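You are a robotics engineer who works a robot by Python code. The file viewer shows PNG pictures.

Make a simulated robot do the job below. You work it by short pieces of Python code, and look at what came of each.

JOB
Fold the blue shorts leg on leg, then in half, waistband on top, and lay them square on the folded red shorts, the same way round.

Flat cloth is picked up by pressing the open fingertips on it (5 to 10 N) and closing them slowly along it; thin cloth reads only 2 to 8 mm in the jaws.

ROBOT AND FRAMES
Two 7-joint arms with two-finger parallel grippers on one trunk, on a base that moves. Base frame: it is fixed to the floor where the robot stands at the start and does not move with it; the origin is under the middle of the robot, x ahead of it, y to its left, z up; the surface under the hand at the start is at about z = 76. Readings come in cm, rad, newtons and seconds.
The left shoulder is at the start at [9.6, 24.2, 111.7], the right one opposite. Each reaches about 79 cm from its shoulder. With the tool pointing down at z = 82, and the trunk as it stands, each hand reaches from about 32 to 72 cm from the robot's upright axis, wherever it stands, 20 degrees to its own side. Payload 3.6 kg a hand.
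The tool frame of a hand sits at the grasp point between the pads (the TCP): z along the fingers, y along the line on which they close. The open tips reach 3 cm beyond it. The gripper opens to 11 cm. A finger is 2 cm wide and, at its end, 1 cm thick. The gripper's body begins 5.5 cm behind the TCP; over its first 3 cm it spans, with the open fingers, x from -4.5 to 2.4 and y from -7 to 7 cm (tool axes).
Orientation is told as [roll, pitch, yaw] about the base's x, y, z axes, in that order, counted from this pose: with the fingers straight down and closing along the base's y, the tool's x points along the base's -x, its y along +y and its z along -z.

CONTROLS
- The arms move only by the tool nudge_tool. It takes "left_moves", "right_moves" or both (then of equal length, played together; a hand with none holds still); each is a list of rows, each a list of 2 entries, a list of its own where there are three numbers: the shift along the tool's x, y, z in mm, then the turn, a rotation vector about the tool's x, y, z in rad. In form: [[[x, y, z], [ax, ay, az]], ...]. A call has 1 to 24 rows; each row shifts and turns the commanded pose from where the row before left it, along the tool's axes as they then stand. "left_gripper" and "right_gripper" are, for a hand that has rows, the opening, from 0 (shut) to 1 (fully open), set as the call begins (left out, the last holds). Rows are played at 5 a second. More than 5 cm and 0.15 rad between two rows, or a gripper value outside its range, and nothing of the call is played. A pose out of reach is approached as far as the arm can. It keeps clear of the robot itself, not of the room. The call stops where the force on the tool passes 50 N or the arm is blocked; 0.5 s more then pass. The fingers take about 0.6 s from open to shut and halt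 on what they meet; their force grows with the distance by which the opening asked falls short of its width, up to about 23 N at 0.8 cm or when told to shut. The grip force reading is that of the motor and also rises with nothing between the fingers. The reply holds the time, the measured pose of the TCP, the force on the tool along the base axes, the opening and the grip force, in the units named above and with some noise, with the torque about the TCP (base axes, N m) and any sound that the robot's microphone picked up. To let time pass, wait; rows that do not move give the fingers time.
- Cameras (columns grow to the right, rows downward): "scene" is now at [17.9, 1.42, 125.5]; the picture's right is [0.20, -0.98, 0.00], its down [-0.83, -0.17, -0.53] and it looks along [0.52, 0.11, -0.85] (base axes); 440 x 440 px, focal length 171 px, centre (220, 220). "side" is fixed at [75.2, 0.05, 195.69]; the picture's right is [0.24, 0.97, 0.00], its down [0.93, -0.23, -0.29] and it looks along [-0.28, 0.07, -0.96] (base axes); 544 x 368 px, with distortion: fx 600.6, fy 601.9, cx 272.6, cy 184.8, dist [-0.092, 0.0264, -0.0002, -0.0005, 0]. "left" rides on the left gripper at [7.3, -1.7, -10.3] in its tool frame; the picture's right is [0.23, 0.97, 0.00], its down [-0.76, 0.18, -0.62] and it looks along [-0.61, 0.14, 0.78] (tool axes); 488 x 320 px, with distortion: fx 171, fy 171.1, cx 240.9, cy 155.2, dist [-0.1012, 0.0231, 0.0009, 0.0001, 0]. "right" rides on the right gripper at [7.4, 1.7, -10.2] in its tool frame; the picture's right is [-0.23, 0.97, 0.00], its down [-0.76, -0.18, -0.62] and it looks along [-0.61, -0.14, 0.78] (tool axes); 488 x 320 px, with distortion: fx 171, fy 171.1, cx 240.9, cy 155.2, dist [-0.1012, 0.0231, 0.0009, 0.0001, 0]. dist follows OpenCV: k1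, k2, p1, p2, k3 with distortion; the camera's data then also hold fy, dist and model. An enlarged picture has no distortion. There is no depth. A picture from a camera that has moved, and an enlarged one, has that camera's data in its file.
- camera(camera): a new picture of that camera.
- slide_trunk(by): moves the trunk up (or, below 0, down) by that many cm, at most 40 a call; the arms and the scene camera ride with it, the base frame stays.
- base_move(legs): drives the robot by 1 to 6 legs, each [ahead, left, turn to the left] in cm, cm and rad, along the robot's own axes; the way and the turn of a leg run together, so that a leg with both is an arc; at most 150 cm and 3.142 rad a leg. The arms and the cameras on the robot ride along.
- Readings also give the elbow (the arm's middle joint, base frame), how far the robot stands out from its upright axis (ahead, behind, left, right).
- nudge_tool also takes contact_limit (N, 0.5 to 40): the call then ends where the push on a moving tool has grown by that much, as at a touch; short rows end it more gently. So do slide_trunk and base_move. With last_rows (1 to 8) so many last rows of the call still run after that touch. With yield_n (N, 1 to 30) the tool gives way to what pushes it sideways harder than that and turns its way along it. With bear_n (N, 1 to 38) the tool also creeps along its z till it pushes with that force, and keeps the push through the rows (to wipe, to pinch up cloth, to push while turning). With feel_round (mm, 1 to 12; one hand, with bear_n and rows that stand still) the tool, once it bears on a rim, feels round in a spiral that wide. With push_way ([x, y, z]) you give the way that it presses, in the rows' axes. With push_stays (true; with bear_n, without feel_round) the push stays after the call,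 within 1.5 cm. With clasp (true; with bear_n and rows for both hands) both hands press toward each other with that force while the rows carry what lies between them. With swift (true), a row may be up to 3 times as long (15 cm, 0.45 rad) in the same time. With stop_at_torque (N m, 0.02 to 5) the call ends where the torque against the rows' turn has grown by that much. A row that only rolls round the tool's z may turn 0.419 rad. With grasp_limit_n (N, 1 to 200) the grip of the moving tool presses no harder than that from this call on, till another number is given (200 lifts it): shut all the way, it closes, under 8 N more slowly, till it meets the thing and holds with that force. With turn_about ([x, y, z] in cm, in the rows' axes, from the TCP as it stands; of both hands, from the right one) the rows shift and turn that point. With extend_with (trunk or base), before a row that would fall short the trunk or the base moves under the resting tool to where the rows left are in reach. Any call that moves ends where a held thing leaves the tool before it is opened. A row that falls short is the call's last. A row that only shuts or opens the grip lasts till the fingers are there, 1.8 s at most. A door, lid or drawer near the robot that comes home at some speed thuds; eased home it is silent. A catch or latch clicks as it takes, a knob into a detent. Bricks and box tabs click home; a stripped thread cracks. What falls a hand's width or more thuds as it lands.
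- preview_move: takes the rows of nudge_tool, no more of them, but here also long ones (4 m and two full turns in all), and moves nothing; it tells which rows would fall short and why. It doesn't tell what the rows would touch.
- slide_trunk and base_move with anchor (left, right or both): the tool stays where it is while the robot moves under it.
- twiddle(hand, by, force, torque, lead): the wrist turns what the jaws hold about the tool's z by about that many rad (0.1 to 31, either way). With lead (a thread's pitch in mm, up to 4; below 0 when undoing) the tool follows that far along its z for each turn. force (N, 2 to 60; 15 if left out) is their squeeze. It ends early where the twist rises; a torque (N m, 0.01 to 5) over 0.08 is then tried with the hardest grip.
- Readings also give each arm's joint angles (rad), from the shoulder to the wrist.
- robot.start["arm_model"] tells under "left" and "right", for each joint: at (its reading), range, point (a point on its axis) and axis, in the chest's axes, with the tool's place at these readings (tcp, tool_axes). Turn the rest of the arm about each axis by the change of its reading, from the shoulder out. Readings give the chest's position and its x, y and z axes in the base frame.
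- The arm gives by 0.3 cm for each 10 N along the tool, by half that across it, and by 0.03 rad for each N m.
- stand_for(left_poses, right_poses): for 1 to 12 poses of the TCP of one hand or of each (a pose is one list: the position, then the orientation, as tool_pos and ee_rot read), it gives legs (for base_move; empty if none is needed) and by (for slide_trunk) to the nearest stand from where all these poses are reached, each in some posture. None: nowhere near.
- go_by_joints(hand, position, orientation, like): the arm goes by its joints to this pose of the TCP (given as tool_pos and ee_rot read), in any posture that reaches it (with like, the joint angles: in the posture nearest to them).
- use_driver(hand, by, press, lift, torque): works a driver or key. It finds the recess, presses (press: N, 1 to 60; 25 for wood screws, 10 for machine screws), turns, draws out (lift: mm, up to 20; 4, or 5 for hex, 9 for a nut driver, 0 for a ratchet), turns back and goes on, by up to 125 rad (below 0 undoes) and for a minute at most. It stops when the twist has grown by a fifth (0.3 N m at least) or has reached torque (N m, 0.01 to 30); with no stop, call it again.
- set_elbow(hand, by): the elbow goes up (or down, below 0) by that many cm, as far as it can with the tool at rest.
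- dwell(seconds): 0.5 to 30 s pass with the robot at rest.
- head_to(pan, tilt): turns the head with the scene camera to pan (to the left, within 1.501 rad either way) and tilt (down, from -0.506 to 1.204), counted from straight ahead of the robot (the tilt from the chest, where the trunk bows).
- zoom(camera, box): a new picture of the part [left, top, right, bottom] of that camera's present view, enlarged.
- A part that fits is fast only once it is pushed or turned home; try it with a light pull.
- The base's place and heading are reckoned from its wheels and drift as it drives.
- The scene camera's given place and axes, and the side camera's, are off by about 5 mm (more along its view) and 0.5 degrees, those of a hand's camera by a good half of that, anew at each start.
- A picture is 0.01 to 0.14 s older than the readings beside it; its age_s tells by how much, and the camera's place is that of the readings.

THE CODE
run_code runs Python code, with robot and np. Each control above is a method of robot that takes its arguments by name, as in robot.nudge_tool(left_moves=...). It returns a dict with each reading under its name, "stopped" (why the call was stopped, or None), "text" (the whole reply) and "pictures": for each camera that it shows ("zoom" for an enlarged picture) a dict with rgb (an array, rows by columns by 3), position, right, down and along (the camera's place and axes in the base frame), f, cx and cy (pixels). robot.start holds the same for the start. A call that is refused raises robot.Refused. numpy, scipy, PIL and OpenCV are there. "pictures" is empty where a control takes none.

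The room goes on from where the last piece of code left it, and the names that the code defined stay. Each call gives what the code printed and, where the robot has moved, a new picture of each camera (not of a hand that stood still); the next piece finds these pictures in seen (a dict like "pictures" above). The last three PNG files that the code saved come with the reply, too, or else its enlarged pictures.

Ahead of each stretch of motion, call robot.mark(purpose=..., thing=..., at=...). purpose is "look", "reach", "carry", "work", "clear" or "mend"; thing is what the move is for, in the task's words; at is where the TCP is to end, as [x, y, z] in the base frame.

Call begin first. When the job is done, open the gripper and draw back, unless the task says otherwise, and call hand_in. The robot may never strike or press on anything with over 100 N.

Request:
begin()

```text
The code runs in /workdir/runs/start0.
time_s: 0.0
left_tool_pos: [38.17, 27.86, 109.19]
left_ee_rot: [-0.003, 0.002, -0.006]
left_ft_force: [0.0, 0.0, 0.0]
left_wrist_torque: [0.0, 0.0, 0.0]
left_gripper_width: 11.0
left_grip_force: 0.0
left_joint angles: [2.368, 1.134, -1.637, 2.171, 2.868, -2.269, 1.902]
left_elbow: [22.89, 51.2, 120.2]
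right_tool_pos: [44.6, -12.64, 101.49]
right_ee_rot: [0.003, -0.003, 0.004]
right_ft_force: [0.0, 0.0, 0.0]
right_wrist_torque: [0.0, 0.0, 0.0]
right_gripper_width: 11.0
right_grip_force: 0.1
right_joint angles: [2.241, 0.611, -1.815, 1.986, -1.758, 1.74, -2.372]
right_elbow: [34.39, -39.68, 122.99]
trunk travel left (down, up): [-23.4, 52.9]
robot x, y, heading: [-0.0, -0.01, 0.005]
stands out: [50.0, 27.0, 58.0, 46.0]
chest position: [7.75, 0.01, 112.07]
chest axes: [[0.9769, 0.0, -0.2137], [0.0, 1.0, -0.0001], [0.2137, 0.0001, 0.9769]]
head pan, tilt: [0.202, 1.011]
at 0 s; pictures: scene, right, left, side
```

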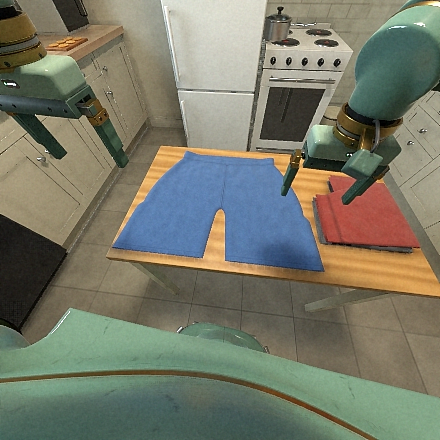

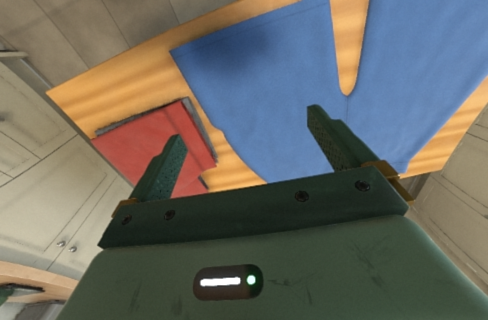

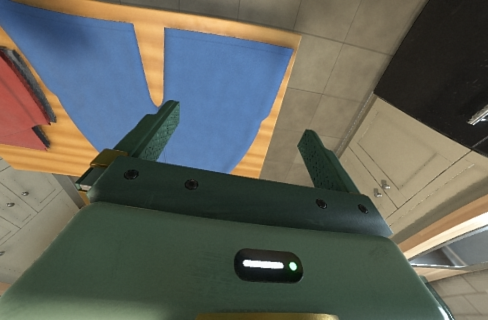

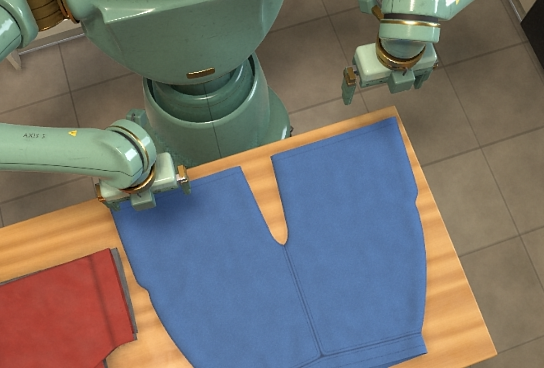

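```python
from PIL import Image
import cv2
print(robot.start.keys())
for k,v in robot.start['pictures'].items():
    print(k,{a:(b if a!='rgb' else b.shape) for a,b in v.items()})
z1=robot.zoom(camera='scene',box=[300,150,440,290])
z2=robot.zoom(camera='scene',box=[95,110,335,310])
z3=robot.zoom(camera='side',box=[0,215,190,368])
for z in (z1,z2,z3):
    print({a:(b if a!='rgb' else b.shape) for a,b in z['pictures']['zoom'].items()})
print(robot.start['arm_model'])
```

```text
dict_keys(['stopped', 'text', 'time_s', 'left_tool_pos', 'left_ee_rot', 'left_ft_force', 'left_wrist_torque', 'left_gripper_width', 'left_grip_force', 'left_joint angles', 'left_elbow', 'right_tool_pos', 'right_ee_rot', 'right_ft_force', 'right_wrist_torque', 'right_gripper_width', 'right_grip_force', 'right_joint angles', 'right_elbow', 'trunk travel left (down, up)', 'robot x, y, heading', 'stands out', 'chest position', 'chest axes', 'head pan, tilt', 'pictures', 'arm_model'])
scene {'position': array([ 17.9 ,   1.42, 125.5 ]), 'right': array([ 0.2004, -0.9797,  0.    ]), 'down': array([-0.8306, -0.1698, -0.5303]), 'along': array([ 0.5195,  0.1063, -0.8478]), 'f': 171.4, 'cx': 220.0, 'cy': 220.0, 'age_s': 0.133, 'rgb': (440, 440, 3)}
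right {'position': array([ 37.19, -11.04, 111.69]), 'right': array([0.2229, 0.9749, 0.0044]), 'down': array([ 0.7602, -0.1766,  0.6253]), 'along': array([ 0.6104, -0.136 , -0.7804]), 'f': 171.0, 'cx': 240.9, 'cy': 155.2, 'fy': 171.1, 'dist': array([-1.012e-01,  2.310e-02,  9.000e-04,  1.000e-04,  0.000e+00]), 'model': 'radial', 'age_s': 0.129, 'rgb': (320, 488, 3)}
left {'position': array([ 30.75,  26.36, 119.44]), 'right': array([-0.2228,  0.9748, -0.0018]), 'down': array([0.7638, 0.1757, 0.621 ]), 'along': array([ 0.6057,  0.1369, -0.7838]), 'f': 171.0, 'cx': 240.9, 'cy': 155.2, 'fy': 171.1, 'dist': array([-1.012e-01,  2.310e-02,  9.000e-04,  1.000e-04,  0.000e+00]), 'model': 'radial', 'age_s': 0.121, 'rgb': (320, 488, 3)}
side {'position': array([7.5200e+01, 5.0000e-02, 1.9569e+02]), 'right': array([0.24  , 0.9708, 0.    ]), 'down': array([ 0.9304, -0.2301, -0.2853]), 'along': array([-0.277 ,  0.0685, -0.9584]), 'f': 600.6, 'cx': 272.6, 'cy': 184.8, 'fy': 601.9, 'dist': array([-0.092 ,  0.0264, -0.0002, -0.0005,  0.    ]), 'model': 'radial', 'age_s': 0.13, 'rgb': (368, 544, 3)}
{'position': array([ 17.9 ,   1.42, 125.5 ]), 'right': array([ 0.2004, -0.9797,  0.    ]), 'down': array([-0.8306, -0.1698, -0.5303]), 'along': array([ 0.5195,  0.1063, -0.8478]), 'f': 538.8, 'cx': -251.4, 'cy': 220.0, 'age_s': 0.133, 'rgb': (440, 440, 3)}
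{'position': array([ 17.9 ,   1.42, 125.5 ]), 'right': array([ 0.2004, -0.9797,  0.    ]), 'down': array([-0.8306, -0.1698, -0.5303]), 'along': array([ 0.5195,  0.1063, -0.8478]), 'f': 314.3, 'cx': 229.2, 'cy': 238.3, 'age_s': 0.133, 'rgb': (440, 440, 3)}
{'position': array([7.5200e+01, 5.0000e-02, 1.9569e+02]), 'right': array([0.24  , 0.9708, 0.    ]), 'down': array([ 0.9304, -0.2301, -0.2853]), 'along': array([-0.277 ,  0.0685, -0.9584]), 'f': 1415.5, 'cx': 661.3, 'cy': -71.3, 'age_s': 0.13, 'rgb': (371, 544, 3)}
{'left': {'at': [2.36911, 1.13394, -1.63677, 2.17189, 2.86775, -2.26963, 1.90293], 'range': [[-1.15192, 2.96706], [-0.40143, 2.56563], [-2.56563, 2.56563], [0.03491, 2.51327], [-2.86234, 2.86234], [-2.86234, 2.86234], [-3.00197, 3.00197]], 'point': [[1.93, 17.36, 0.02], [1.93, 24.16, 0.02], [4.69, 32.64, 2.86], [13.11, 51.2, 11.23], [18.56, 44.75, 15.95], [26.24, 27.9, 22.31], [27.4, 27.89, 16.94]], 'axis': [[0.0, -1.0, -0.0001], [-0.7166, -0.0001, 0.6975], [-0.295, -0.9061, -0.3032], [0.6734, 0.028, -0.7388], [-0.3922, 0.8606, -0.3249], [-0.9043, 0.288, 0.3151], [-0.2117, 0.0027, 0.9773]], 'slides': [False, False, False, False, False, False, False], 'tcp': [30.26, 27.85, 3.74], 'tool_axes': [[-0.9773, 0.0053, -0.2117], [0.0057, 1.0, -0.0015], [0.2117, -0.0027, -0.9773]]}, 'right': {'at': [2.24083, 0.61069, -1.81462, 1.98566, -1.75842, 1.73974, -2.37208], 'range': [[-1.15192, 2.96706], [-0.40143, 2.56563], [-2.56563, 2.56563], [0.03491, 2.51327], [-2.86234, 2.86234], [-2.86234, 2.86234], [-3.00197, 3.00197]], 'point': [[1.93, -17.38, 0.02], [1.93, -24.18, 0.01], [7.94, -29.55, 4.78], [23.67, -39.75, 16.36], [28.63, -31.51, 17.33], [34.06, -12.74, 16.12], [35.26, -12.72, 10.75]], 'axis': [[0.0, -1.0, -0.0001], [0.6215, 0.0001, -0.7834], [0.6419, -0.5734, 0.5091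], [-0.4947, 0.1977, 0.8463], [0.2776, 0.9587, -0.0618], [-0.4819, 0.6214, -0.6177], [0.2177, 0.0035, -0.976]], 'slides': [False, False, False, False, False, False, False], 'tcp': [38.2, -12.67, -2.42], 'tool_axes': [[-0.976, -0.0037, -0.2177], [-0.0044, 1.0, 0.0026], [0.2177, 0.0035, -0.976]]}}
at 0 s; pictures: 002_zoom.png, 003_zoom.png, 004_zoom.png
```

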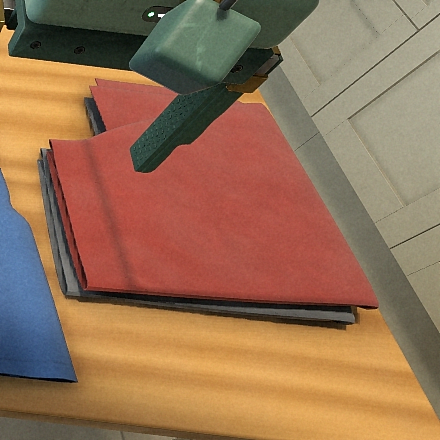

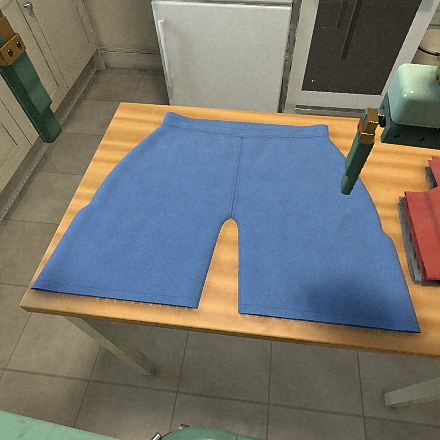

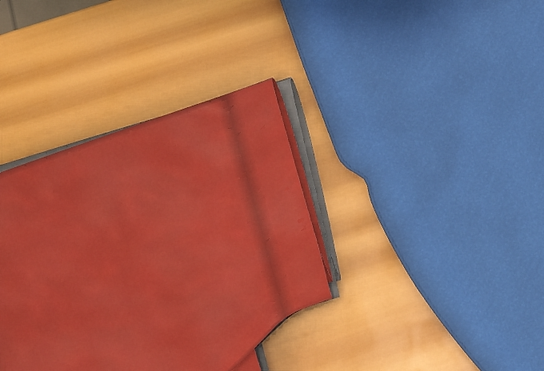

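```python
def proj(c,P):
    P=np.asarray(P,float); d=P-c['position']
    x=d@c['right'];y=d@c['down'];z=d@c['along']
    x=x/z;y=y/z
    if 'dist' in c and c['dist'] is not None:
        k1,k2,p1,p2,k3=c['dist'];r2=x*x+y*y
        s=1+k1*r2+k2*r2*r2+k3*r2**3
        x,y=x*s+2*p1*x*y+p2*(r2+2*x*x),y*s+p1*(r2+2*y*y)+2*p2*x*y
    u=c['cx']+c['f']*x; v=c['cy']+c.get('fy',c['f'])*y
    u=np.where(z>0,u,-1e4)
    return np.stack([u,v],-1)
def ray(c,u,v):
    x=(u-c['cx'])/c['f'];y=(v-c['cy'])/c.get('fy',c['f'])
    if 'dist' in c and c['dist'] is not None:
        p=cv2.undistortPoints(np.array([[[x,y]]],float),np.eye(3),np.array(c['dist'],float))[0,0];x,y=p
    d=c['along']+x*c['right']+y*c['down']
    return d/np.linalg.norm(d)
def bp(c,u,v,z=76):
    d=ray(c,u,v);t=(z-c['position'][2])/d[2]
    return c['position']+t*d
def tri(*obs):
    A=np.zeros((3,3));b=np.zeros(3)
    for c,u,v in obs:
        d=ray(c,u,v);M=np.eye(3)-np.outer(d,d);A+=M;b+=M@c['position']
    P=np.linalg.solve(A,b)
    return P,[np.round(proj(c,P)-[u,v],1) for c,u,v in obs]
def ortho(c,z=76,xr=(25,100),yr=(-70,50),s=8,grid=True):
    xs=xr[1]-(np.arange(int((xr[1]-xr[0])*s))+.5)/s
    ys=yr[1]-(np.arange(int((yr[1]-yr[0])*s))+.5)/s
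    X,Y=np.meshgrid(xs,ys,indexing='ij')
    uv=proj(c,np.stack([X,Y,np.full_like(X,z)],-1)).astype(np.float32)
    im=cv2.remap(np.ascontiguousarray(c['rgb']),uv[...,0]-0.0,uv[...,1]-0.0,cv2.INTER_CUBIC)
    if grid:
        im0=im.copy()
        for x in range(int(np.ceil(xr[0]/10))*10,int(xr[1])+1,10):
            r=int((xr[1]-x)*s);cv2.line(im,(0,r),(im.shape[1],r),(255,255,255),1)
        for y in range(int(np.ceil(yr[0]/10))*10,int(yr[1])+1,10):
            q=int((yr[1]-y)*s);cv2.line(im,(q,0),(q,im.shape[0]),(255,255,255),1)
        im=cv2.addWeighted(im,.35,im0,.65,0)
        for x in range(int(np.ceil(xr[0]/10))*10,int(xr[1])+1,10):
            r=int((xr[1]-x)*s);cv2.putText(im,str(x),(2,r-2),0,.45,(255,255,0),1)
        for y in range(int(np.ceil(yr[0]/10))*10,int(yr[1])+1,10):
            q=int((yr[1]-y)*s);cv2.putText(im,str(y),(q+2,12),0,.45,(255,255,0),1)
    return im
def save(n,im): Image.fromarray(im).save(n)
S0=robot.start['pictures']
save('o_scene.png',ortho(S0['scene']))
save('o_side.png',ortho(S0['side']))
save('o_right.png',ortho(S0['right']))
```

```text
at 0 s; pictures: o_scene.png, o_side.png, o_right.png
```

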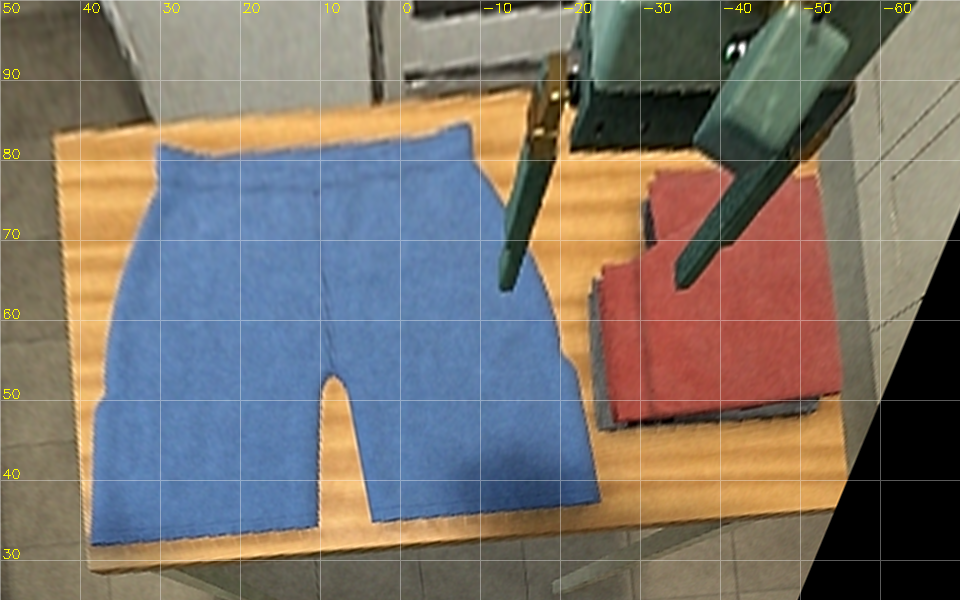

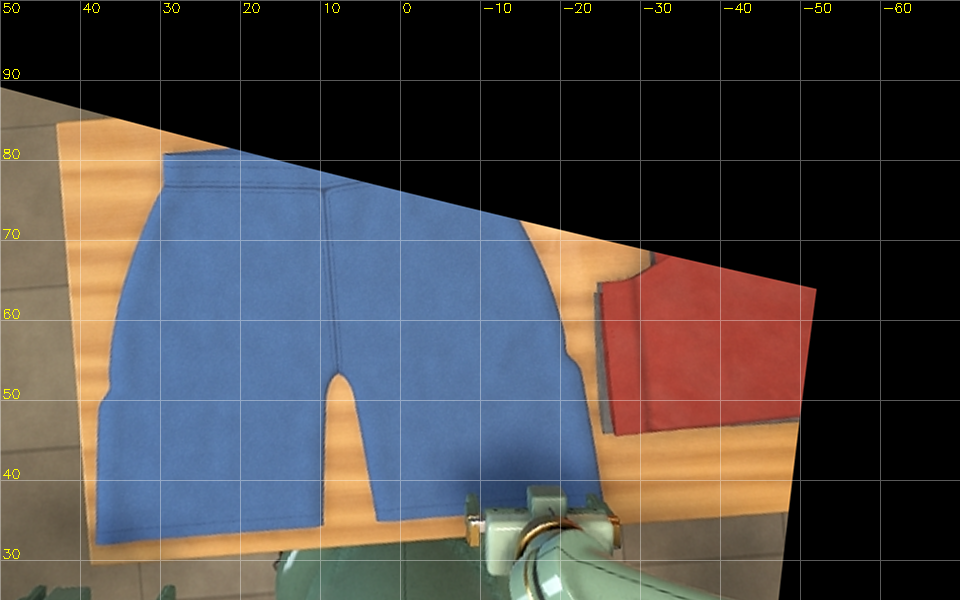

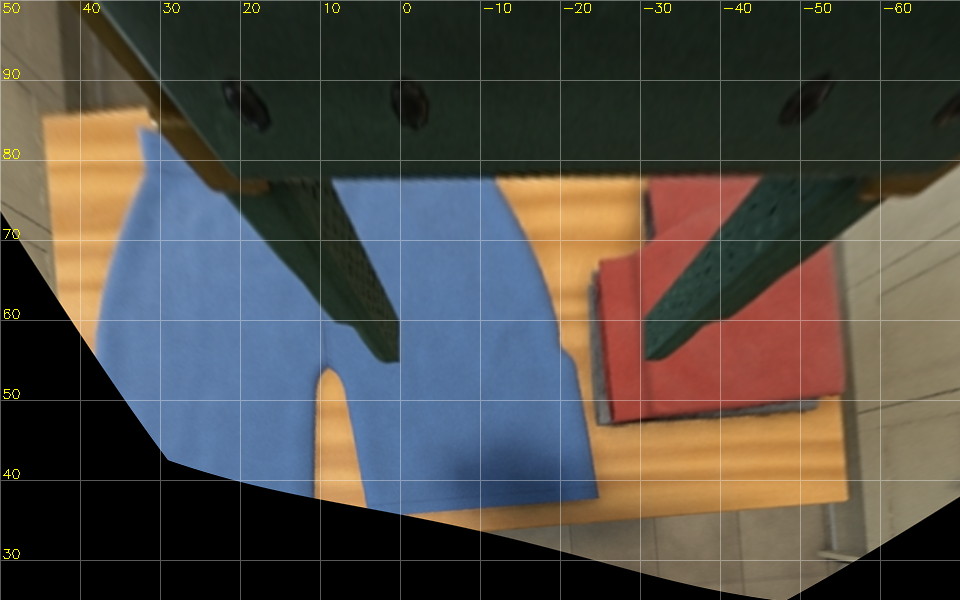

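```python
za=robot.zoom(camera='scene',box=[245,135,320,210])
zb=robot.zoom(camera='scene',box=[295,185,370,260])
zc=robot.zoom(camera='side',box=[340,280,460,368])
```

```text
at 0 s; pictures: 005_zoom.png, 006_zoom.png, 007_zoom.png
```

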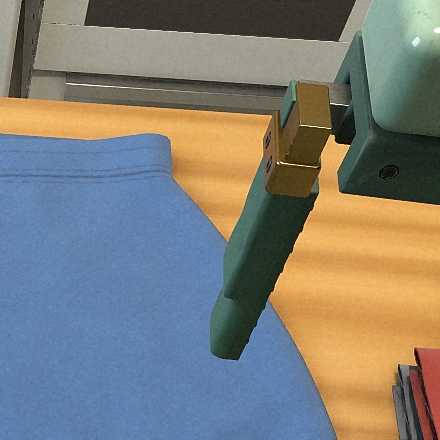

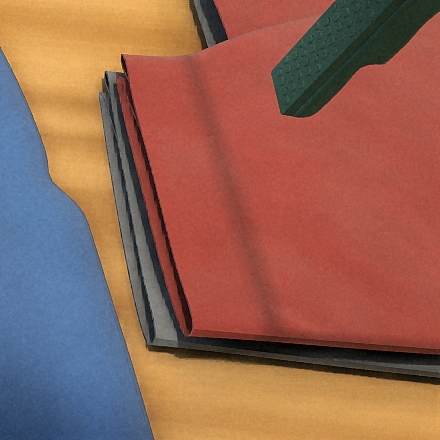

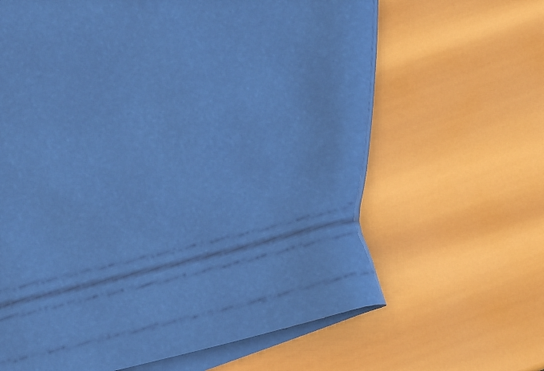

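```python
zd=robot.zoom(camera='right',box=[80,80,240,200])
ze=robot.zoom(camera='left',box=[0,0,310,200])
zf=robot.zoom(camera='scene',box=[200,200,340,300])
```

```text
at 0 s; pictures: 008_zoom.png, 009_zoom.png, 010_zoom.png
```

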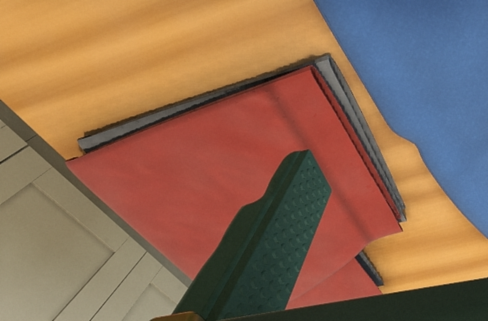

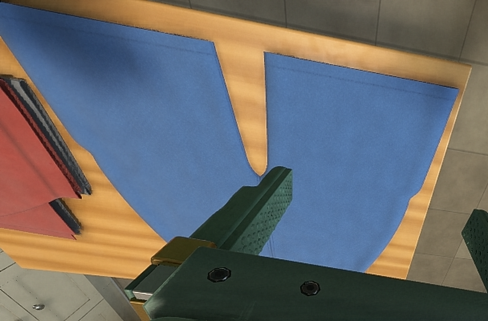

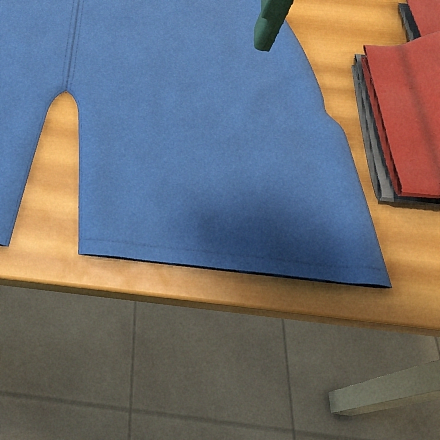

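```python
Z=lambda z:z['pictures']['zoom']
print('red near waist',tri((Z(z1),86,290),(Z(z3),273,79),(Z(zd),313,67)))
print('red far waist',tri((Z(z1),50,140),(Z(z3),331,297),(Z(zd),401,231)))
print('red near fold',tri((Z(z1),378,308),(Z(zd),66,160)))
print('grey near waist',tri((Z(z1),66,296),(Z(z3),291,78),(Z(zd),329,54)))
print('blue L waist',tri((Z(z2),167,112),(Z(zc),386,306)))
print('blue L hem outer',tri((Z(z2),32,289),(S0['side'],396,117),(Z(ze),458,89)))
print('blue L hem inner',tri((Z(z2),197,307),(S0['side'],272,156),(Z(ze),265,52)))
print('blue R hem inner',tri((Z(z2),239,313),(S0['side'],241,166),(Z(ze),214,42)))
print('blue R hem outer',tri((Z(z2),421,332),(S0['right'],170,51)))
print('crotch',tri((Z(z2),231,218),(S0['side'],283,245),(Z(ze),260,176)))
print('table corner',tri((Z(z2),20,307),(S0['side'],394,106),(Z(ze),471,67)))
for zz in (76.5,77,77.5):
    print(zz,'R waist',bp(Z(za),169,137,zz),bp(Z(za),172,176,zz),'L',bp(Z(zc),386,306,zz),bp(Z(zc),358,220,zz))
for zz in (78,79,80):
    print(zz,[np.round(bp(Z(z1),u,v,zz),1) for u,v in [(86,290),(50,140),(378,308),(95,79),(265,103)]])
```

```text
red near waist (array([ 46.37091482, -26.16585658,  77.6458948 ]), [array([-1. , -4.1]), array([4.3, 2.6]), array([-8. , -6.2])])
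red far waist (array([ 64.98853656, -24.36163646,  78.28679122]), [array([ 1.3, -4.6]), array([4.7, 0.4]), array([-4.1, -4.6])])
red near fold (array([ 50.86494025, -55.4364732 ,  75.63563572]), [array([-0.2,  0. ]), array([-0.2,  0.1])])
grey near waist (array([ 46.19719608, -25.05247885,  75.99469148]), [array([-1.2, -3.5]), array([3.9, 2. ]), array([-7.1, -5.2])])
blue L waist (array([80.82992453, 29.74837527, 76.40460282]), [array([0.7, 0.1]), array([ 3. , -1.8])])
blue L hem outer (array([31.96048293, 38.59619252, 75.37047732]), [array([ 0.7, -0.5]), array([ 0.9, -0.3]), array([-0.5, -1.2])])
blue L hem inner (array([34.22937022, 10.14467332, 75.52380523]), [array([0.2, 0.8]), array([ 0.4, -0.3]), array([-0.3,  1.3])])
blue R hem inner (array([34.71623554,  3.20967204, 75.27135591]), [array([0.1, 0.7]), array([ 0.1, -0.4]), array([0.1, 1.5])])
blue R hem outer (array([ 37.74323412, -25.31495116,  75.1158214 ]), [array([-2.8, -1.2]), array([-2.2, -0.2])])
crotch (array([53.28586994,  7.97706382, 75.4067854 ]), [array([1.6, 0.2]), array([ 1.6, -0.5]), array([-0.1, -0.2])])
table corner (array([28.93194313, 39.49162261, 74.3763119 ]), [array([ 1.6, -0.8]), array([ 1.8, -0.7]), array([-1.1, -1.9])])
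76.5 R waist [83.60382011 -9.03069697 76.5       ] [79.32458048 -9.40095729 76.5       ] L [80.86390618 29.56706727 76.5       ] [76.83169546 29.50497952 76.5       ]
77 R waist [82.93337296 -8.9240572  77.        ] [78.69779905 -9.29053936 77.        ] L [80.84014619 29.44324368 77.        ] [76.82485053 29.38141638 77.        ]
77.5 R waist [82.26292582 -8.81741744 77.5       ] [78.07101762 -9.18012143 77.5       ] L [80.8163862  29.31942009 77.5       ] [76.81800559 29.25785325 77.5       ]
78 [array([ 45.7, -26. ,  78. ]), array([ 64.5, -24.3,  78. ]), array([ 49.3, -52.8,  78. ]), array([ 75.9, -30.7,  78. ]), array([ 75.7, -50.2,  78. ])]
79 [array([ 45.1, -25.4,  79. ]), array([ 63.5, -23.8,  79. ]), array([ 48.7, -51.6,  79. ]), array([ 74.7, -30. ,  79. ]), array([ 74.5, -49.1,  79. ])]
80 [array([ 44.6, -24.8,  80. ]), array([ 62.6, -23.2,  80. ]), array([ 48. , -50.5,  80. ]), array([ 73.5, -29.3,  80. ]), array([ 73.3, -48. ,  80. ])]
at 0 s; pictures: none, as the robot has not moved
```

```python
from scipy.spatial.transform import Rotation as Rot
R0=np.diag([-1.,1,-1])
def R_of(rpy): return Rot.from_euler('xyz',rpy).as_matrix()@R0
def rpy_of(R): return Rot.from_matrix(R@R0).as_euler('xyz')
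TH=np.radians(4.5);O=np.array([34.6,6.55])
U=np.array([np.cos(TH),np.sin(TH),0]);W=np.array([-np.sin(TH),np.cos(TH),0]);UP=np.array([0,0,1.])
def SP(u,w,z): return np.array([O[0],O[1],0])+u*U+w*W+z*UP
def pose(p,R): return [float(a) for a in list(p)+list(rpy_of(R))]
def RT(yaw=0,roll=0,pitch=0):
    # yaw about vertical (deg, in shorts frame), then lean about U (roll) and W (pitch)
    return Rot.from_rotvec(U*np.radians(roll)).as_matrix()@Rot.from_rotvec(W*np.radians(pitch)).as_matrix()@Rot.from_rotvec(UP*(TH+np.radians(yaw))).as_matrix()@R0
print(RT(0,0,-30)[:,2],RT(0,30,0)[:,2])
for name,yw,pit in [('y-close',0,0),('y-close lean',0,-30),('x-close',90,0),('x-close',-90,0)]:
    far=[pose(SP(45.5,w,z),RT(yw,0,pit)) for w,z in [(-17,78.5),(0,95),(17,80)]]
    near=[pose(SP(3,w,z),RT(yw,0,0)) for w,z in [(-29,78.5),(0,105),(29,80)]]
    for lab,a,b in [('L far',far,near),('R far',near,far)]:
        try:
            r=robot.stand_for(left_poses=a,right_poses=b);print(name,yw,lab,r['text'] if isinstance(r,dict) else r)
        except Exception as e: print(name,lab,e)
```

```text
[ 0.49845867  0.03922955 -0.8660254 ] [-0.03922955  0.49845867 -0.8660254 ]
y-close 0 L far legs: None
by: None
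y-close 0 R far legs: None
by: None
y-close lean 0 L far legs: None
by: None
y-close lean 0 R far legs: None
by: None
x-close 90 L far legs: None
by: None
x-close 90 R far legs: None
by: None
x-close -90 L far legs: None
by: None
x-close -90 R far legs: None
by: None
at 0 s; pictures: scene, side
```

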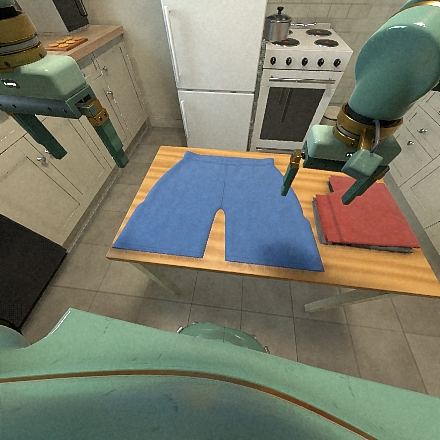

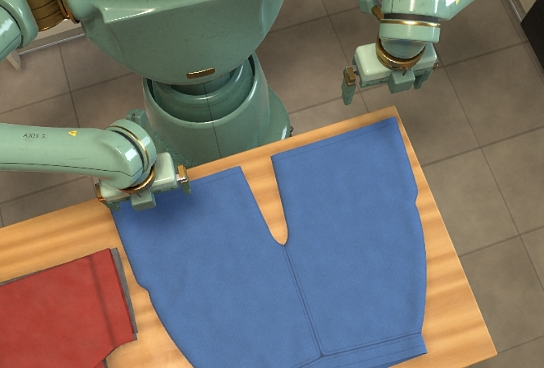

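```python
from scipy.optimize import least_squares
AM=robot.start['arm_model']
def rodr(a,t):
    K=np.array([[0,-a[2],a[1]],[a[2],0,-a[0]],[-a[1],a[0],0]]);return np.eye(3)+np.sin(t)*K+(1-np.cos(t))*K@K
MD={}
for h in AM:
    m=AM[h];ax=np.array(m['axis']);ax/=np.linalg.norm(ax,axis=1)[:,None]
    MD[h]=dict(q0=np.array(m['at']),pt=np.array(m['point']),ax=ax,tcp=np.array(m['tcp']),R=np.array(m['tool_axes']).T,rng=np.array(m['range']))
def fk(h,q,jac=False):
    m=MD[h];R=np.eye(3);t=np.zeros(3);P=[];A=[]
    for i in range(7):
        P.append(R@m['pt'][i]+t);A.append(R@m['ax'][i])
        Ri=rodr(m['ax'][i],q[i]-m['q0'][i]);t=R@(m['pt'][i]-Ri@m['pt'][i])+t;R=R@Ri
    p=R@m['tcp']+t;Rt=R@m['R']
    return p,Rt,np.array(P),np.array(A)
C0=np.array(robot.start['chest position']);CR0=np.array(robot.start['chest axes']).T
for h in AM:
    p,R,P,A=fk(h,robot.start[h+'_joint angles']);print(C0+CR0@p,rpy_of(CR0@R),np.round((CR0@P.T).T+C0,1))
import time
def sf(l=None,r=None):
    kw={}
    if l: kw['left_poses']=l
    if r: kw['right_poses']=r
    x=robot.stand_for(**kw);return x.get('legs'),x.get('by')
t=time.time()
print(sf(r=[pose(SP(45.5,-17,78.5),RT())]),time.time()-t)
print(sf(r=[pose(SP(45.5,-17,78.5),RT()),pose(SP(45.5,17,80),RT())]))
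print(sf(l=[pose(SP(45.5,-17,78.5),RT()),pose(SP(45.5,17,80),RT())]))
print(sf(l=[pose(SP(3,-29,78.5),RT())]))
print(sf(l=[pose(SP(3,-29,78.5),RT()),pose(SP(3,29,80),RT())]))
print(sf(r=[pose(SP(3,-29,78.5),RT()),pose(SP(3,29,80),RT())]))
print(sf(l=[pose(SP(45.5,-17,78.5),RT())],r=[pose(SP(3,-29,78.5),RT())]))
print(sf(l=[pose(SP(3,29,78.5),RT())],r=[pose(SP(45,17,78.5),RT())]))
print(sf(l=[pose(SP(45,17,78.5),RT())],r=[pose(SP(3,29,78.5),RT())]))
```

```text
[ 38.11739083  27.85830558 109.2277134 ] [-0.00383085  0.00371324 -0.00506719] [[  9.6  17.4 111.7]
 [  9.6  24.2 111.7]
 [ 12.9  32.7 113.9]
 [ 23.   51.2 120.2]
 [ 29.3  44.8 123.7]
 [ 38.2  27.9 128.2]
 [ 38.2  27.9 122.7]]
[ 44.53398537 -12.67610273 101.53699601] [ 0.00309196 -0.00342541  0.00336768] [[  9.6 -17.4 111.7]
 [  9.6 -24.2 111.7]
 [ 16.5 -29.5 115. ]
 [ 34.4 -39.7 123. ]
 [ 39.4 -31.5 122.9]
 [ 44.5 -12.7 120.5]
 [ 44.5 -12.7 115. ]]
([[22.5, 0.0, 0.0], [0.0, 0.0, 0.262]], 0.0) 0.19050884246826172
([[7.5, 7.5, 0.0], [0.0, 0.0, 1.047]], -10.0)
([[22.5, -15.0, 0.0], [0.0, 0.0, -0.262]], 0.0)
([[7.5, -7.5, 0.0]], 0.0)
([[7.5, -7.5, 0.0]], 0.0)
([[0.0, 22.5, 0.0]], 0.0)
([[22.5, 0.0, 0.0], [0.0, 0.0, -0.524]], 0.0)
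([[15.0, 7.5, 0.0], [0.0, 0.0, 1.047]], 0.0)
([[52.5, 60.0, 0.0], [0.0, 0.0, -1.047]], 10.0)
at 0 s; pictures: scene, side
```

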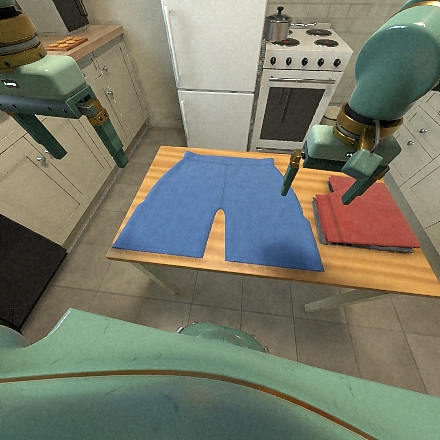

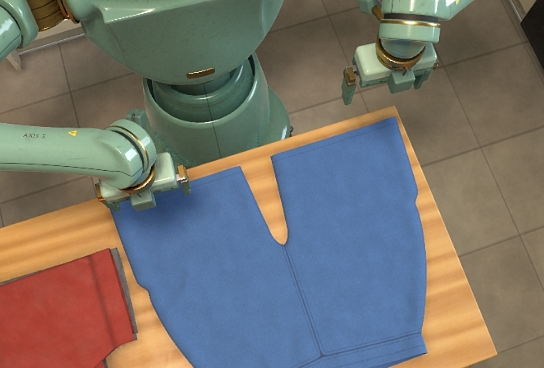

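```python
zg=robot.zoom(camera='side',box=[60,0,360,200])
zh=robot.zoom(camera='scene',box=[90,230,400,400])
save('floor.png',ortho(S0['scene'],z=0,xr=(-20,140),yr=(-110,130),s=4))
save('zg.png',cv2.resize(Z(zg)['rgb'],None,fx=1.6,fy=1.6,interpolation=cv2.INTER_CUBIC))
save('zh.png',cv2.resize(Z(zh)['rgb'],None,fx=2,fy=2,interpolation=cv2.INTER_CUBIC))
for z in (0,20,40,60,75,90,100,110):
    print(z,proj(S0['side'],[0,0,z]).round(0),proj(S0['side'],[15,0,z]).round(0),proj(S0['side'],[0,15,z]).round(0),proj(S0['scene'],[25,0,z]).round(0))
```

```text
0 [220. 144.] [230. 184.] [262. 134.] [224. 315.]
20 [215. 122.] [226. 166.] [261. 111.] [225. 313.]
40 [209.  95.] [220. 143.] [260.  83.] [226. 309.]
60 [201.  61.] [213. 114.] [259.  48.] [228. 304.]
75 [194.  29.] [207.  87.] [257.  15.] [230. 298.]
90 [185.  -9.] [199.  54.] [256. -24.] [234. 287.]
100 [177. -40.] [193.  27.] [254. -56.] [239. 274.]
110 [169. -76.] [185.  -5.] [253. -93.] [249. 246.]
at 0 s; pictures: floor.png, zg.png, zh.png
```

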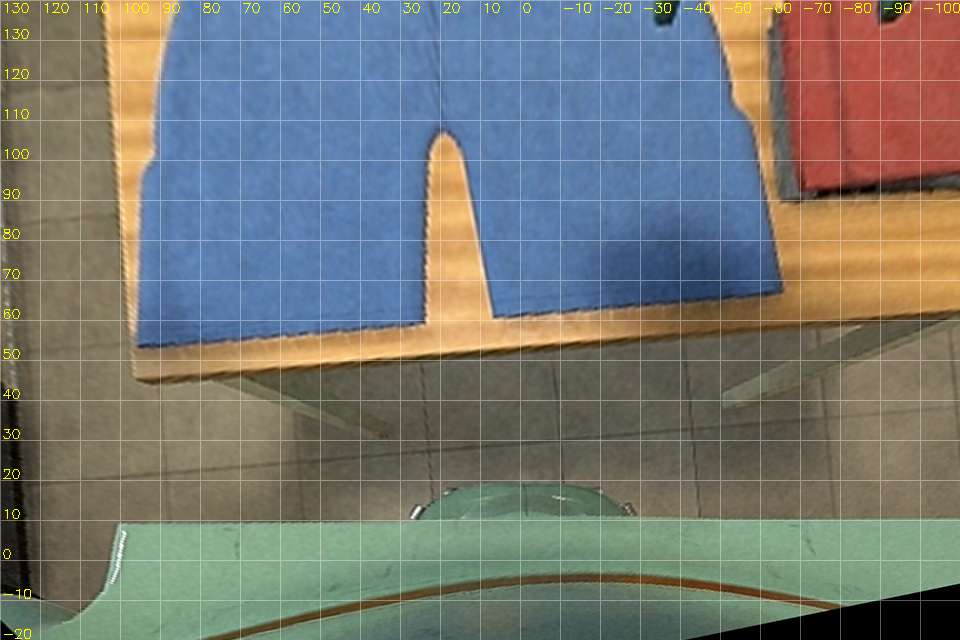

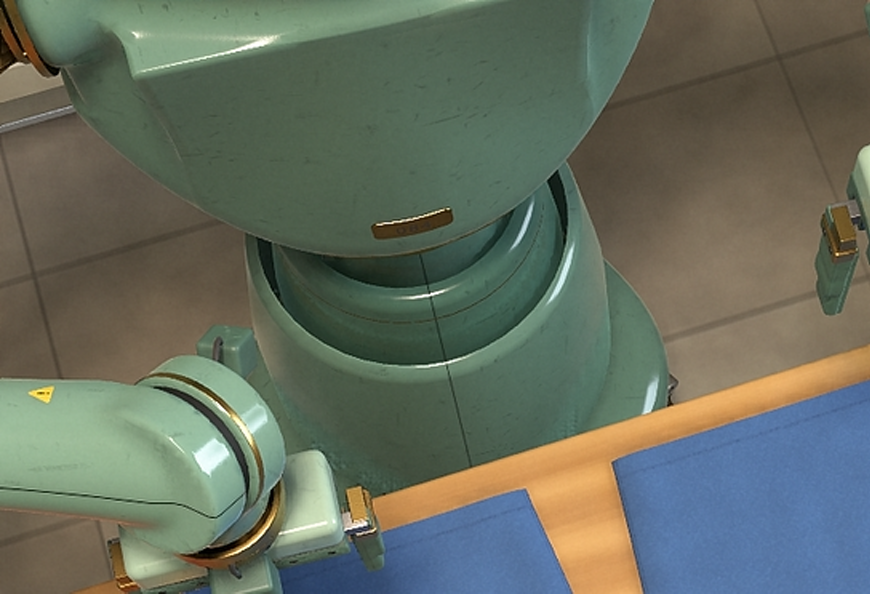

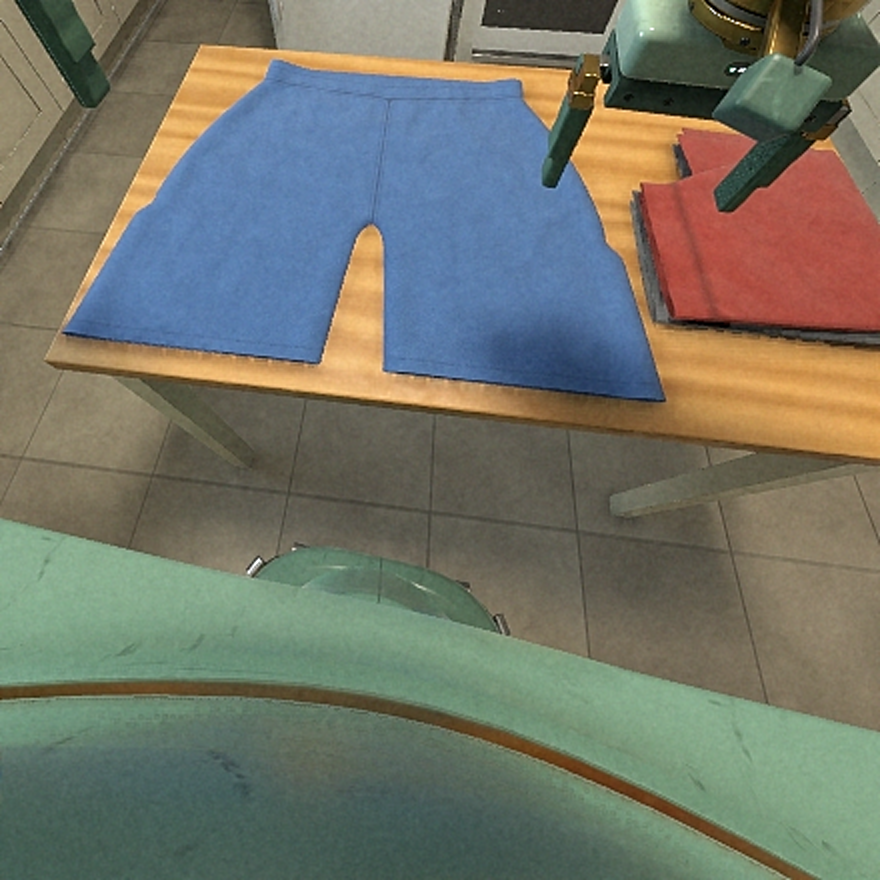

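```python
last=robot.start
def cur(h,r=None):
    r=r or last
    return np.array(r[h+'_tool_pos'],float),R_of(r[h+'_ee_rot'])
def rows_from(p,R,way):
    rows=[]
    for p2,R2 in way:
        rows.append([[float(a) for a in R.T@(p2-p)*10],[float(a) for a in Rot.from_matrix(R.T@R2).as_rotvec()]]);p,R=p2,R2
    return rows
for x in (64,66,68,70,73,76,80,85,90):
    r=robot.preview_move(right_moves=rows_from(*cur('right'),[(np.array([x,-24.2,78.5]),R0)]))
    print(x,r['text'])
print(r.keys())
```

```text
64 right hand would fall short: row 1 (row 1: joint 7 at its end (1 is at the shoulder); short by 0.3 cm and 0.0 rad; another posture of the arm reaches the last pose; with extend_with the robot looks for a place from which the rows are in reach)
66 right hand would fall short: row 1 (row 1: joint 7 at its end (1 is at the shoulder); short by 2.9 cm and 0.0 rad; another posture of the arm reaches the last pose; with extend_with the robot looks for a place from which the rows are in reach)
68 right hand would fall short: row 1 (row 1: joint 7 at its end (1 is at the shoulder); short by 5.3 cm and 0.0 rad; another posture of the arm reaches the last pose; with extend_with the robot looks for a place from which the rows are in reach)
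70 right hand would fall short: row 1 (row 1: joint 7 at its end (1 is at the shoulder); short by 7.8 cm and 0.0 rad; the last pose is in reach with the trunk moved by -15.0 cm; with extend_with the robot looks for a place from which the rows are in reach)
73 right hand would fall short: row 1 (row 1: joint 7 at its end (1 is at the shoulder); short by 11.1 cm and 0.0 rad; the last pose is in reach with the trunk moved by -20.0 cm; with extend_with the robot looks for a place from which the rows are in reach)
76 right hand would fall short: row 1 (row 1: joint 7 at its end (1 is at the shoulder); short by 14.4 cm and 0.0 rad; the last pose is in reach with the trunk moved by -15.0 cm; with extend_with the robot looks for a place from which the rows are in reach)
80 right hand would fall short: row 1 (row 1: joint 7 at its end (1 is at the shoulder); short by 18.7 cm and 0.0 rad; no clear posture reaches the last pose from here; it does with the base 10.0 cm ahead and 0.0 to the left and the trunk moved by -15.0; with extend_with the robot looks for a place from which the rows are in reach)
85 right hand would fall short: row 1 (row 1: joint 7 at its end (1 is at the shoulder); short by 23.9 cm and 0.0 rad; no clear posture reaches the last pose from here; it does with the base 20.0 cm ahead and 0.0 to the left and the trunk moved by -15.0; with extend_with the robot looks for a place from which the rows are in reach)
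90 right hand would fall short: row 1 (row 1: joint 7 at its end (1 is at the shoulder); short by 28.9 cm and 0.0 rad; no clear posture reaches the last pose from here; it does with the base 20.0 cm ahead and 0.0 to the left and the trunk moved by -15.0; with extend_with the robot looks for a place from which the rows are in reach)
dict_keys(['stopped', 'text', 'right hand would fall short', 'pictures'])
at 0 s; pictures: scene, side
```

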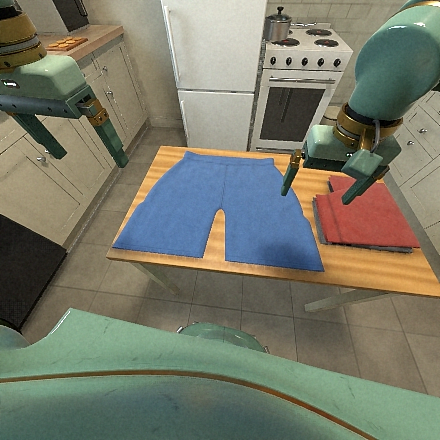

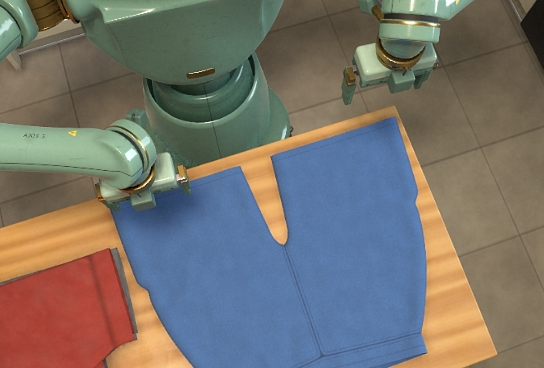

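```python
def Rz(a): return Rot.from_rotvec([0,0,a]).as_matrix()
def stand(u,w,hd):  # base pose in world from shorts-frame numbers
    p=SP(u,w,0);return np.array([p[0],p[1],TH+np.radians(hd)])
def to_robot(b,p,R): 
    Q=Rz(-b[2]);return Q@(p-np.array([b[0],b[1],0])),Q@R
def ik(h,p,R,q0,it=60,mid=0.02):
    m=MD[h];pc=CR0.T@(p-C0);Rc=CR0.T@R;q=np.array(q0,float);lo=m['rng'][:,0]+.03;hi=m['rng'][:,1]-.03
    for i in range(it):
        a,Ra,P,A=fk(h,q);e=np.r_[pc-a,20*Rot.from_matrix(Rc@Ra.T).as_rotvec()]
        if np.linalg.norm(e)<.02: break
        J=np.vstack([np.cross(A,a-P).T,20*A.T])
        Wt=np.ones(7)
        for _ in range(2):
            Jw=J*Wt;dq=Wt*(Jw.T@np.linalg.solve(Jw@Jw.T+1.0*np.eye(6),e))
            bad=((q>=hi)&(dq>0))|((q<=lo)&(dq<0))
            if not bad.any(): break
            Wt[bad]=0
        n=np.abs(dq).max()
        if n>.3: dq*=.3/n
        q=np.clip(q+dq,lo,hi)
    return q,np.linalg.norm(e)
def links(h,q):
    a,Ra,P,A=fk(h,q);P=(CR0@P.T).T+C0;a=CR0@a+C0;Ra=CR0@Ra
    seg=lambda x,y,r,n=6:[(*(x+(y-x)*t),r) for t in np.linspace(0,1,n)]
    up=seg(P[2],P[3],5.5);fo=seg(P[3],P[5],5)
    ha=seg(P[5],a-Ra[:,2]*9,4.5,3)+seg(a-Ra[:,2]*8+Ra[:,1]*5,a-Ra[:,2]*8-Ra[:,1]*5,3.5,3)+[(*(a+Ra@np.array([7.3,0,-11])),3.2)]
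    return np.array(up),np.array(fo+ha)
def body_clear(S):
    # chest as an elliptic column (front x=24, half width 19, z 86..135) and the waist (r 16)
    d=[]
    for x,y,z,r in S:
        fr=np.interp(z,[60,80,88,100,130],[17,15,20,24,24]);hw=np.interp(z,[60,80,88,100,130],[17,15,15,18,18])
        cx=np.interp(z,[80,100],[0,7]);k=((abs(x-cx)/(fr-cx))**3+(abs(y)/hw)**3)**(1/3)
        d.append(np.hypot(x-cx,y)*(1-1/max(k,1e-3))-r)
    return min(d)
def arm_clear(a,b):
    a=np.vstack(a);b=np.vstack(b);return (np.linalg.norm(a[:,None,:3]-b[None,:,:3],axis=2)-a[:,None,3]-b[None,:,3]).min()
rng=np.random.default_rng(0)
def sols(h,p,R,n=14):
    out=[];m=MD[h]
    for i in range(n):
        q0=m['q0']+rng.normal(0,1,7)*np.array([.6,.5,.6,.4,2,1.5,2]) if i else m['q0']
        q,e=ik(h,p,R,np.clip(q0,m['rng'][:,0]+.1,m['rng'][:,1]-.1))
        if e<.1:
            L=links(h,q);mg=np.minimum(q-m['rng'][:,0],m['rng'][:,1]-q).min()
            if L[1][:6,2].min()>84: out.append((q,L,body_clear(L[1]),mg))
    return out
def test(b,lp,rp):
    A=sols('left',*to_robot(b,*lp));B=sols('right',*to_robot(b,*rp))
    best=None
    for a in A:
        for c in B:
            ac=arm_clear(a[1],c[1]);s=min(a[2],c[2],ac,30*a[3],30*c[3])
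            if best is None or s>best[0]: best=(s,a[2],c[2],ac,a[0],c[0])
    return (len(A),len(B)) if best is None else [np.round(x,2) for x in best]
np.set_printoptions(suppress=True,linewidth=200,precision=2)
t=time.time()
print('L far, R near')
for b,hd in [(-8,0),(-4,-10)]:
    print('start',b,hd,test(stand(-24,b,hd),(SP(44.5,-17,78.5),RT(180,0,-40)),(SP(4,-29,78.5),RT(0,0,15))))
for b,hd in [(26,0),(34,-10),(40,-15),(40,-25)]:
    print('end',b,hd,test(stand(-24,b,hd),(SP(44.5,17,79),RT(180,-25,-40)),(SP(4,29,79),RT(0,0,30))))
print('R far, L near')
for b,hd in [(-26,0),(-34,10),(-40,15),(-40,25)]:
    print('start',b,hd,test(stand(-24,b,hd),(SP(4,-29,78.5),RT(0,0,30)),(SP(44.5,-17,78.5),RT(180,0,-40))))
for b,hd in [(8,0),(4,10),(4,20)]:
    print('end',b,hd,test(stand(-24,b,hd),(SP(4,29,79),RT(0,-30,15)),(SP(44.5,17,79),RT(180,-20,-40))))
print(time.time()-t)
```

```text
L far, R near
start -8 0 (0, 10)
start -4 -10 [np.float64(7.74), np.float64(11.8), np.float64(9.77), np.float64(16.24), array([ 1.42, -0.14, -1.58,  0.71,  0.94, -1.25, -1.46]), array([ 1.79,  0.78, -2.15,  2.24, -2.08,  1.41, -2.28])]
end 26 0 [np.float64(1.49), np.float64(12.5), np.float64(2.65), np.float64(1.49), array([ 1.7 , -0.22, -2.34,  0.83,  1.22, -0.46, -1.13]), array([ 1.44,  0.13, -1.76,  1.79, -1.92,  1.65, -2.01])]
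end 34 -10 [np.float64(3.04), np.float64(13.42), np.float64(3.04), np.float64(3.32), array([ 1.68, -0.16, -2.27,  0.83,  1.16, -0.6 , -0.99]), array([ 1.82,  0.03, -2.15,  1.82, -1.42,  1.24, -2.16])]
end 40 -15 [np.float64(2.92), np.float64(12.1), np.float64(4.6), np.float64(2.92), array([ 1.52, -0.17, -1.9 ,  0.64,  1.05, -0.75, -1.18]), array([ 1.85,  0.09, -2.19,  1.85, -1.44,  1.28, -2.3 ])]
end 40 -25 [np.float64(4.7), np.float64(17.93), np.float64(4.7), np.float64(5.75), array([ 1.42,  0.22, -1.61,  1.07,  0.8 , -1.03, -0.99]), array([ 1.93, -0.18, -2.25,  1.66, -1.24,  1.27, -2.51])]
R far, L near
start -26 0 (10, 0)
start -34 10 (9, 0)
start -40 15 (11, 0)
start -40 25 [np.float64(2.88), np.float64(4.87), np.float64(13.61), np.float64(2.88), array([ 1.14,  0.05, -1.44,  1.65,  2.38, -2.47,  2.17]), array([ 1.71, -0.16, -2.44,  0.7 , -2.03,  1.01,  1.39])]
end 8 0 (10, 0)
end 4 10 (11, 0)
end 4 20 [np.float64(11.03), np.float64(14.7), np.float64(15.0), np.float64(18.52), array([ 1.36,  0.86, -1.62,  2.01,  2.14, -1.42,  1.01]), array([ 1.6 , -0.03, -2.02,  0.83,  1.37, -1.52, -1.3 ])]
2.6163339614868164
at 0 s; pictures: none, as the robot has not moved
```

```python
def toS(p): 
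    d=np.array(p,float)-np.array([O[0],O[1],0]);return np.array([d@U,d@W,d[2]])
print(tri((Z(zh),257/2,566/2),(Z(zg),673/1.6,385/1.6)))
for z in (5,15,25):
    print(z,[bp(Z(zh),u/2,v/2,z).round(1) for u,v in [(257,566),(298,548),(340,548),(400,558),(465,585),(503,625)]])
print('legs',[toS(bp(Z(zh),u/2,v/2,0)).round(1) for u,v in [(238,467),(253,468),(611,497),(612,514),(628,517)]])
print('col',[bp(Z(zg),440/1.6,365/1.6,z).round(1) for z in (50,60,70)])
print('chest',[bp(Z(zg),420/1.6,253/1.6,z).round(1) for z in (75,80,85,90,100)])
print('chest plate',[bp(Z(zg),412/1.6,222/1.6,z).round(1) for z in (80,85,90,100)])
print('chest corner',[bp(Z(zg),133/1.6,76/1.6,z).round(1) for z in (100,110,115,120)])
print('scene chest corner',[bp(S0['scene'],71,309,z).round(1) for z in (100,110,115,120)])
print('table',toS([29.2,39.4,0]),toS(bp(Z(zh),870/2,460/2,75.3)))
zi=robot.zoom(camera='scene',box=[110,250,200,340])
zj=robot.zoom(camera='side',box=[330,90,430,160])
```

```text
(array([13.24, 20.09, 32.34]), [array([-3.6, -0.1]), array([-6.2,  3. ])])
5 [array([12.1, 24.1,  5. ]), array([17. , 16.6,  5. ]), array([18.7,  7.9,  5. ]), array([19.5, -4.9,  5. ]), array([ 17.5, -18.7,   5. ]), array([ 12.5, -26.8,   5. ])]
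15 [array([12.6, 22.2, 15. ]), array([17. , 15.4, 15. ]), array([18.7,  7.3, 15. ]), array([19.4, -4.4, 15. ]), array([ 17.6, -17.1,  15. ]), array([ 12.9, -24.4,  15. ])]
25 [array([13.1, 20.3, 25. ]), array([17.1, 14.1, 25. ]), array([18.6,  6.8, 25. ]), array([19.2, -3.8, 25. ]), array([ 17.6, -15.4,  25. ]), array([ 13.4, -22.1,  25. ])]
legs [array([-2.2, 29.6,  0. ]), array([-2., 26.,  0.]), array([  2.1, -58. ,   0. ]), array([ -1.4, -57.8,   0. ]), array([ -1.6, -61.3,   0. ])]
col [array([12.7, -1.3, 50. ]), array([17. , -1.2, 60. ]), array([21.3, -1.1, 70. ])]
chest [array([13.9, -0.6, 75. ]), array([16.4, -0.6, 80. ]), array([19. , -0.5, 85. ]), array([21.5, -0.5, 90. ]), array([ 26.6,  -0.5, 100. ])]
chest plate [array([13.8, -0.6, 80. ]), array([16.5, -0.6, 85. ]), array([19.1, -0.6, 90. ]), array([ 24.4,  -0.5, 100. ])]
chest corner [array([ 10.2, -15.6, 100. ]), array([ 17. , -13.9, 110. ]), array([ 20.4, -13.1, 115. ]), array([ 23.8, -12.3, 120. ])]
scene chest corner [array([ 15.9,  21.2, 100. ]), array([ 16.7,  13.4, 110. ]), array([ 17.1,   9.6, 115. ]), array([ 17.5,   5.7, 120. ])]
table [-2.81 33.17  0.  ] [ -3.03 -50.7   75.3 ]
at 0 s; pictures: 042_zoom.png, 043_zoom.png
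```

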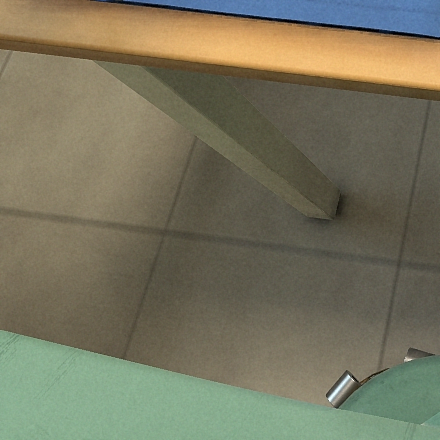

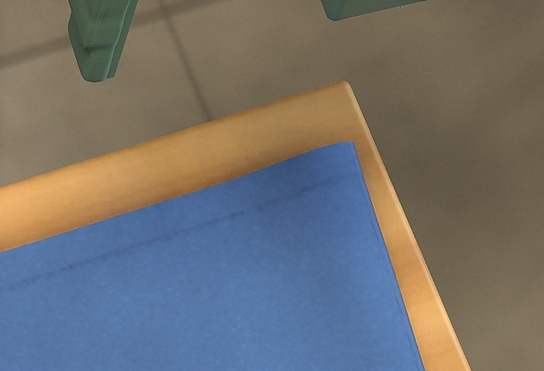

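```python
from scipy.spatial.transform import Slerp
def interp(p0,R0_,p1,R1,n,ease=False):
    s=Slerp([0,1],Rot.from_matrix([R0_,R1]));out=[]
    for i in range(1,n+1):
        t=i/n
        if ease: t=.5*t+.5*(3*t*t-2*t**3)
        out.append((p0+(p1-p0)*t,s(t).as_matrix()))
    return out
def base_now(): 
    b=last['robot x, y, heading'];return np.array(b,float)
def as_now(b,p,R):  # pose seen from stand b, put into the present stand
    p,R=to_robot(b,p,R);n=base_now();return Rz(n[2])@p+np.array([n[0],n[1],0]),Rz(n[2])@R
def pv(L=None,Rr=None):
    kw={}
    if L: kw['left_moves']=rows_from(*cur('left'),L)
    if Rr: kw['right_moves']=rows_from(*cur('right'),Rr)
    return robot.preview_move(**kw)['text']
def tipTCP(tip,R):  # TCP such that the fingertips' middle is at tip
    return tip-3*R[:,2]
ZT=75.4
for yawF in (0,180):
  for hd,bA,bB in [(-12,-3,29),(-16,0,32)]:
    A=stand(-25,bA,hd);B=stand(-25.5,bB,hd)
    def F(w,h,roll,b,pit=-38): R=RT(yawF*.999,roll,pit);return as_now(b,tipTCP(SP(45.5,w,ZT+h),R),R)
    def N(w,h,roll,b,pit=15): R=RT(0,roll,pit);return as_now(b,tipTCP(SP(3,w,ZT+h),R),R)
    L=[F(-16.6,7,0,A),F(-16.6,.7,0,A),F(-15,7,0,A),F(-12,10,-15,A,-42),F(13,8,-25,B,-42),F(12,2,-25,B,-42)]
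    Rr=[N(-29,7,0,A),N(-29,.3,0,A),N(-24,15,0,A),N(-12,22,0,A,25),N(20,16,0,B,30),N(24.5,2,0,B,30)]
    print(yawF,hd,pv(L,Rr))
```

```text
0 -12 every row is in reach
0 -16 every row is in reach
180 -12 every row is in reach
180 -16 every row is in reach
at 0 s; pictures: scene, side
```

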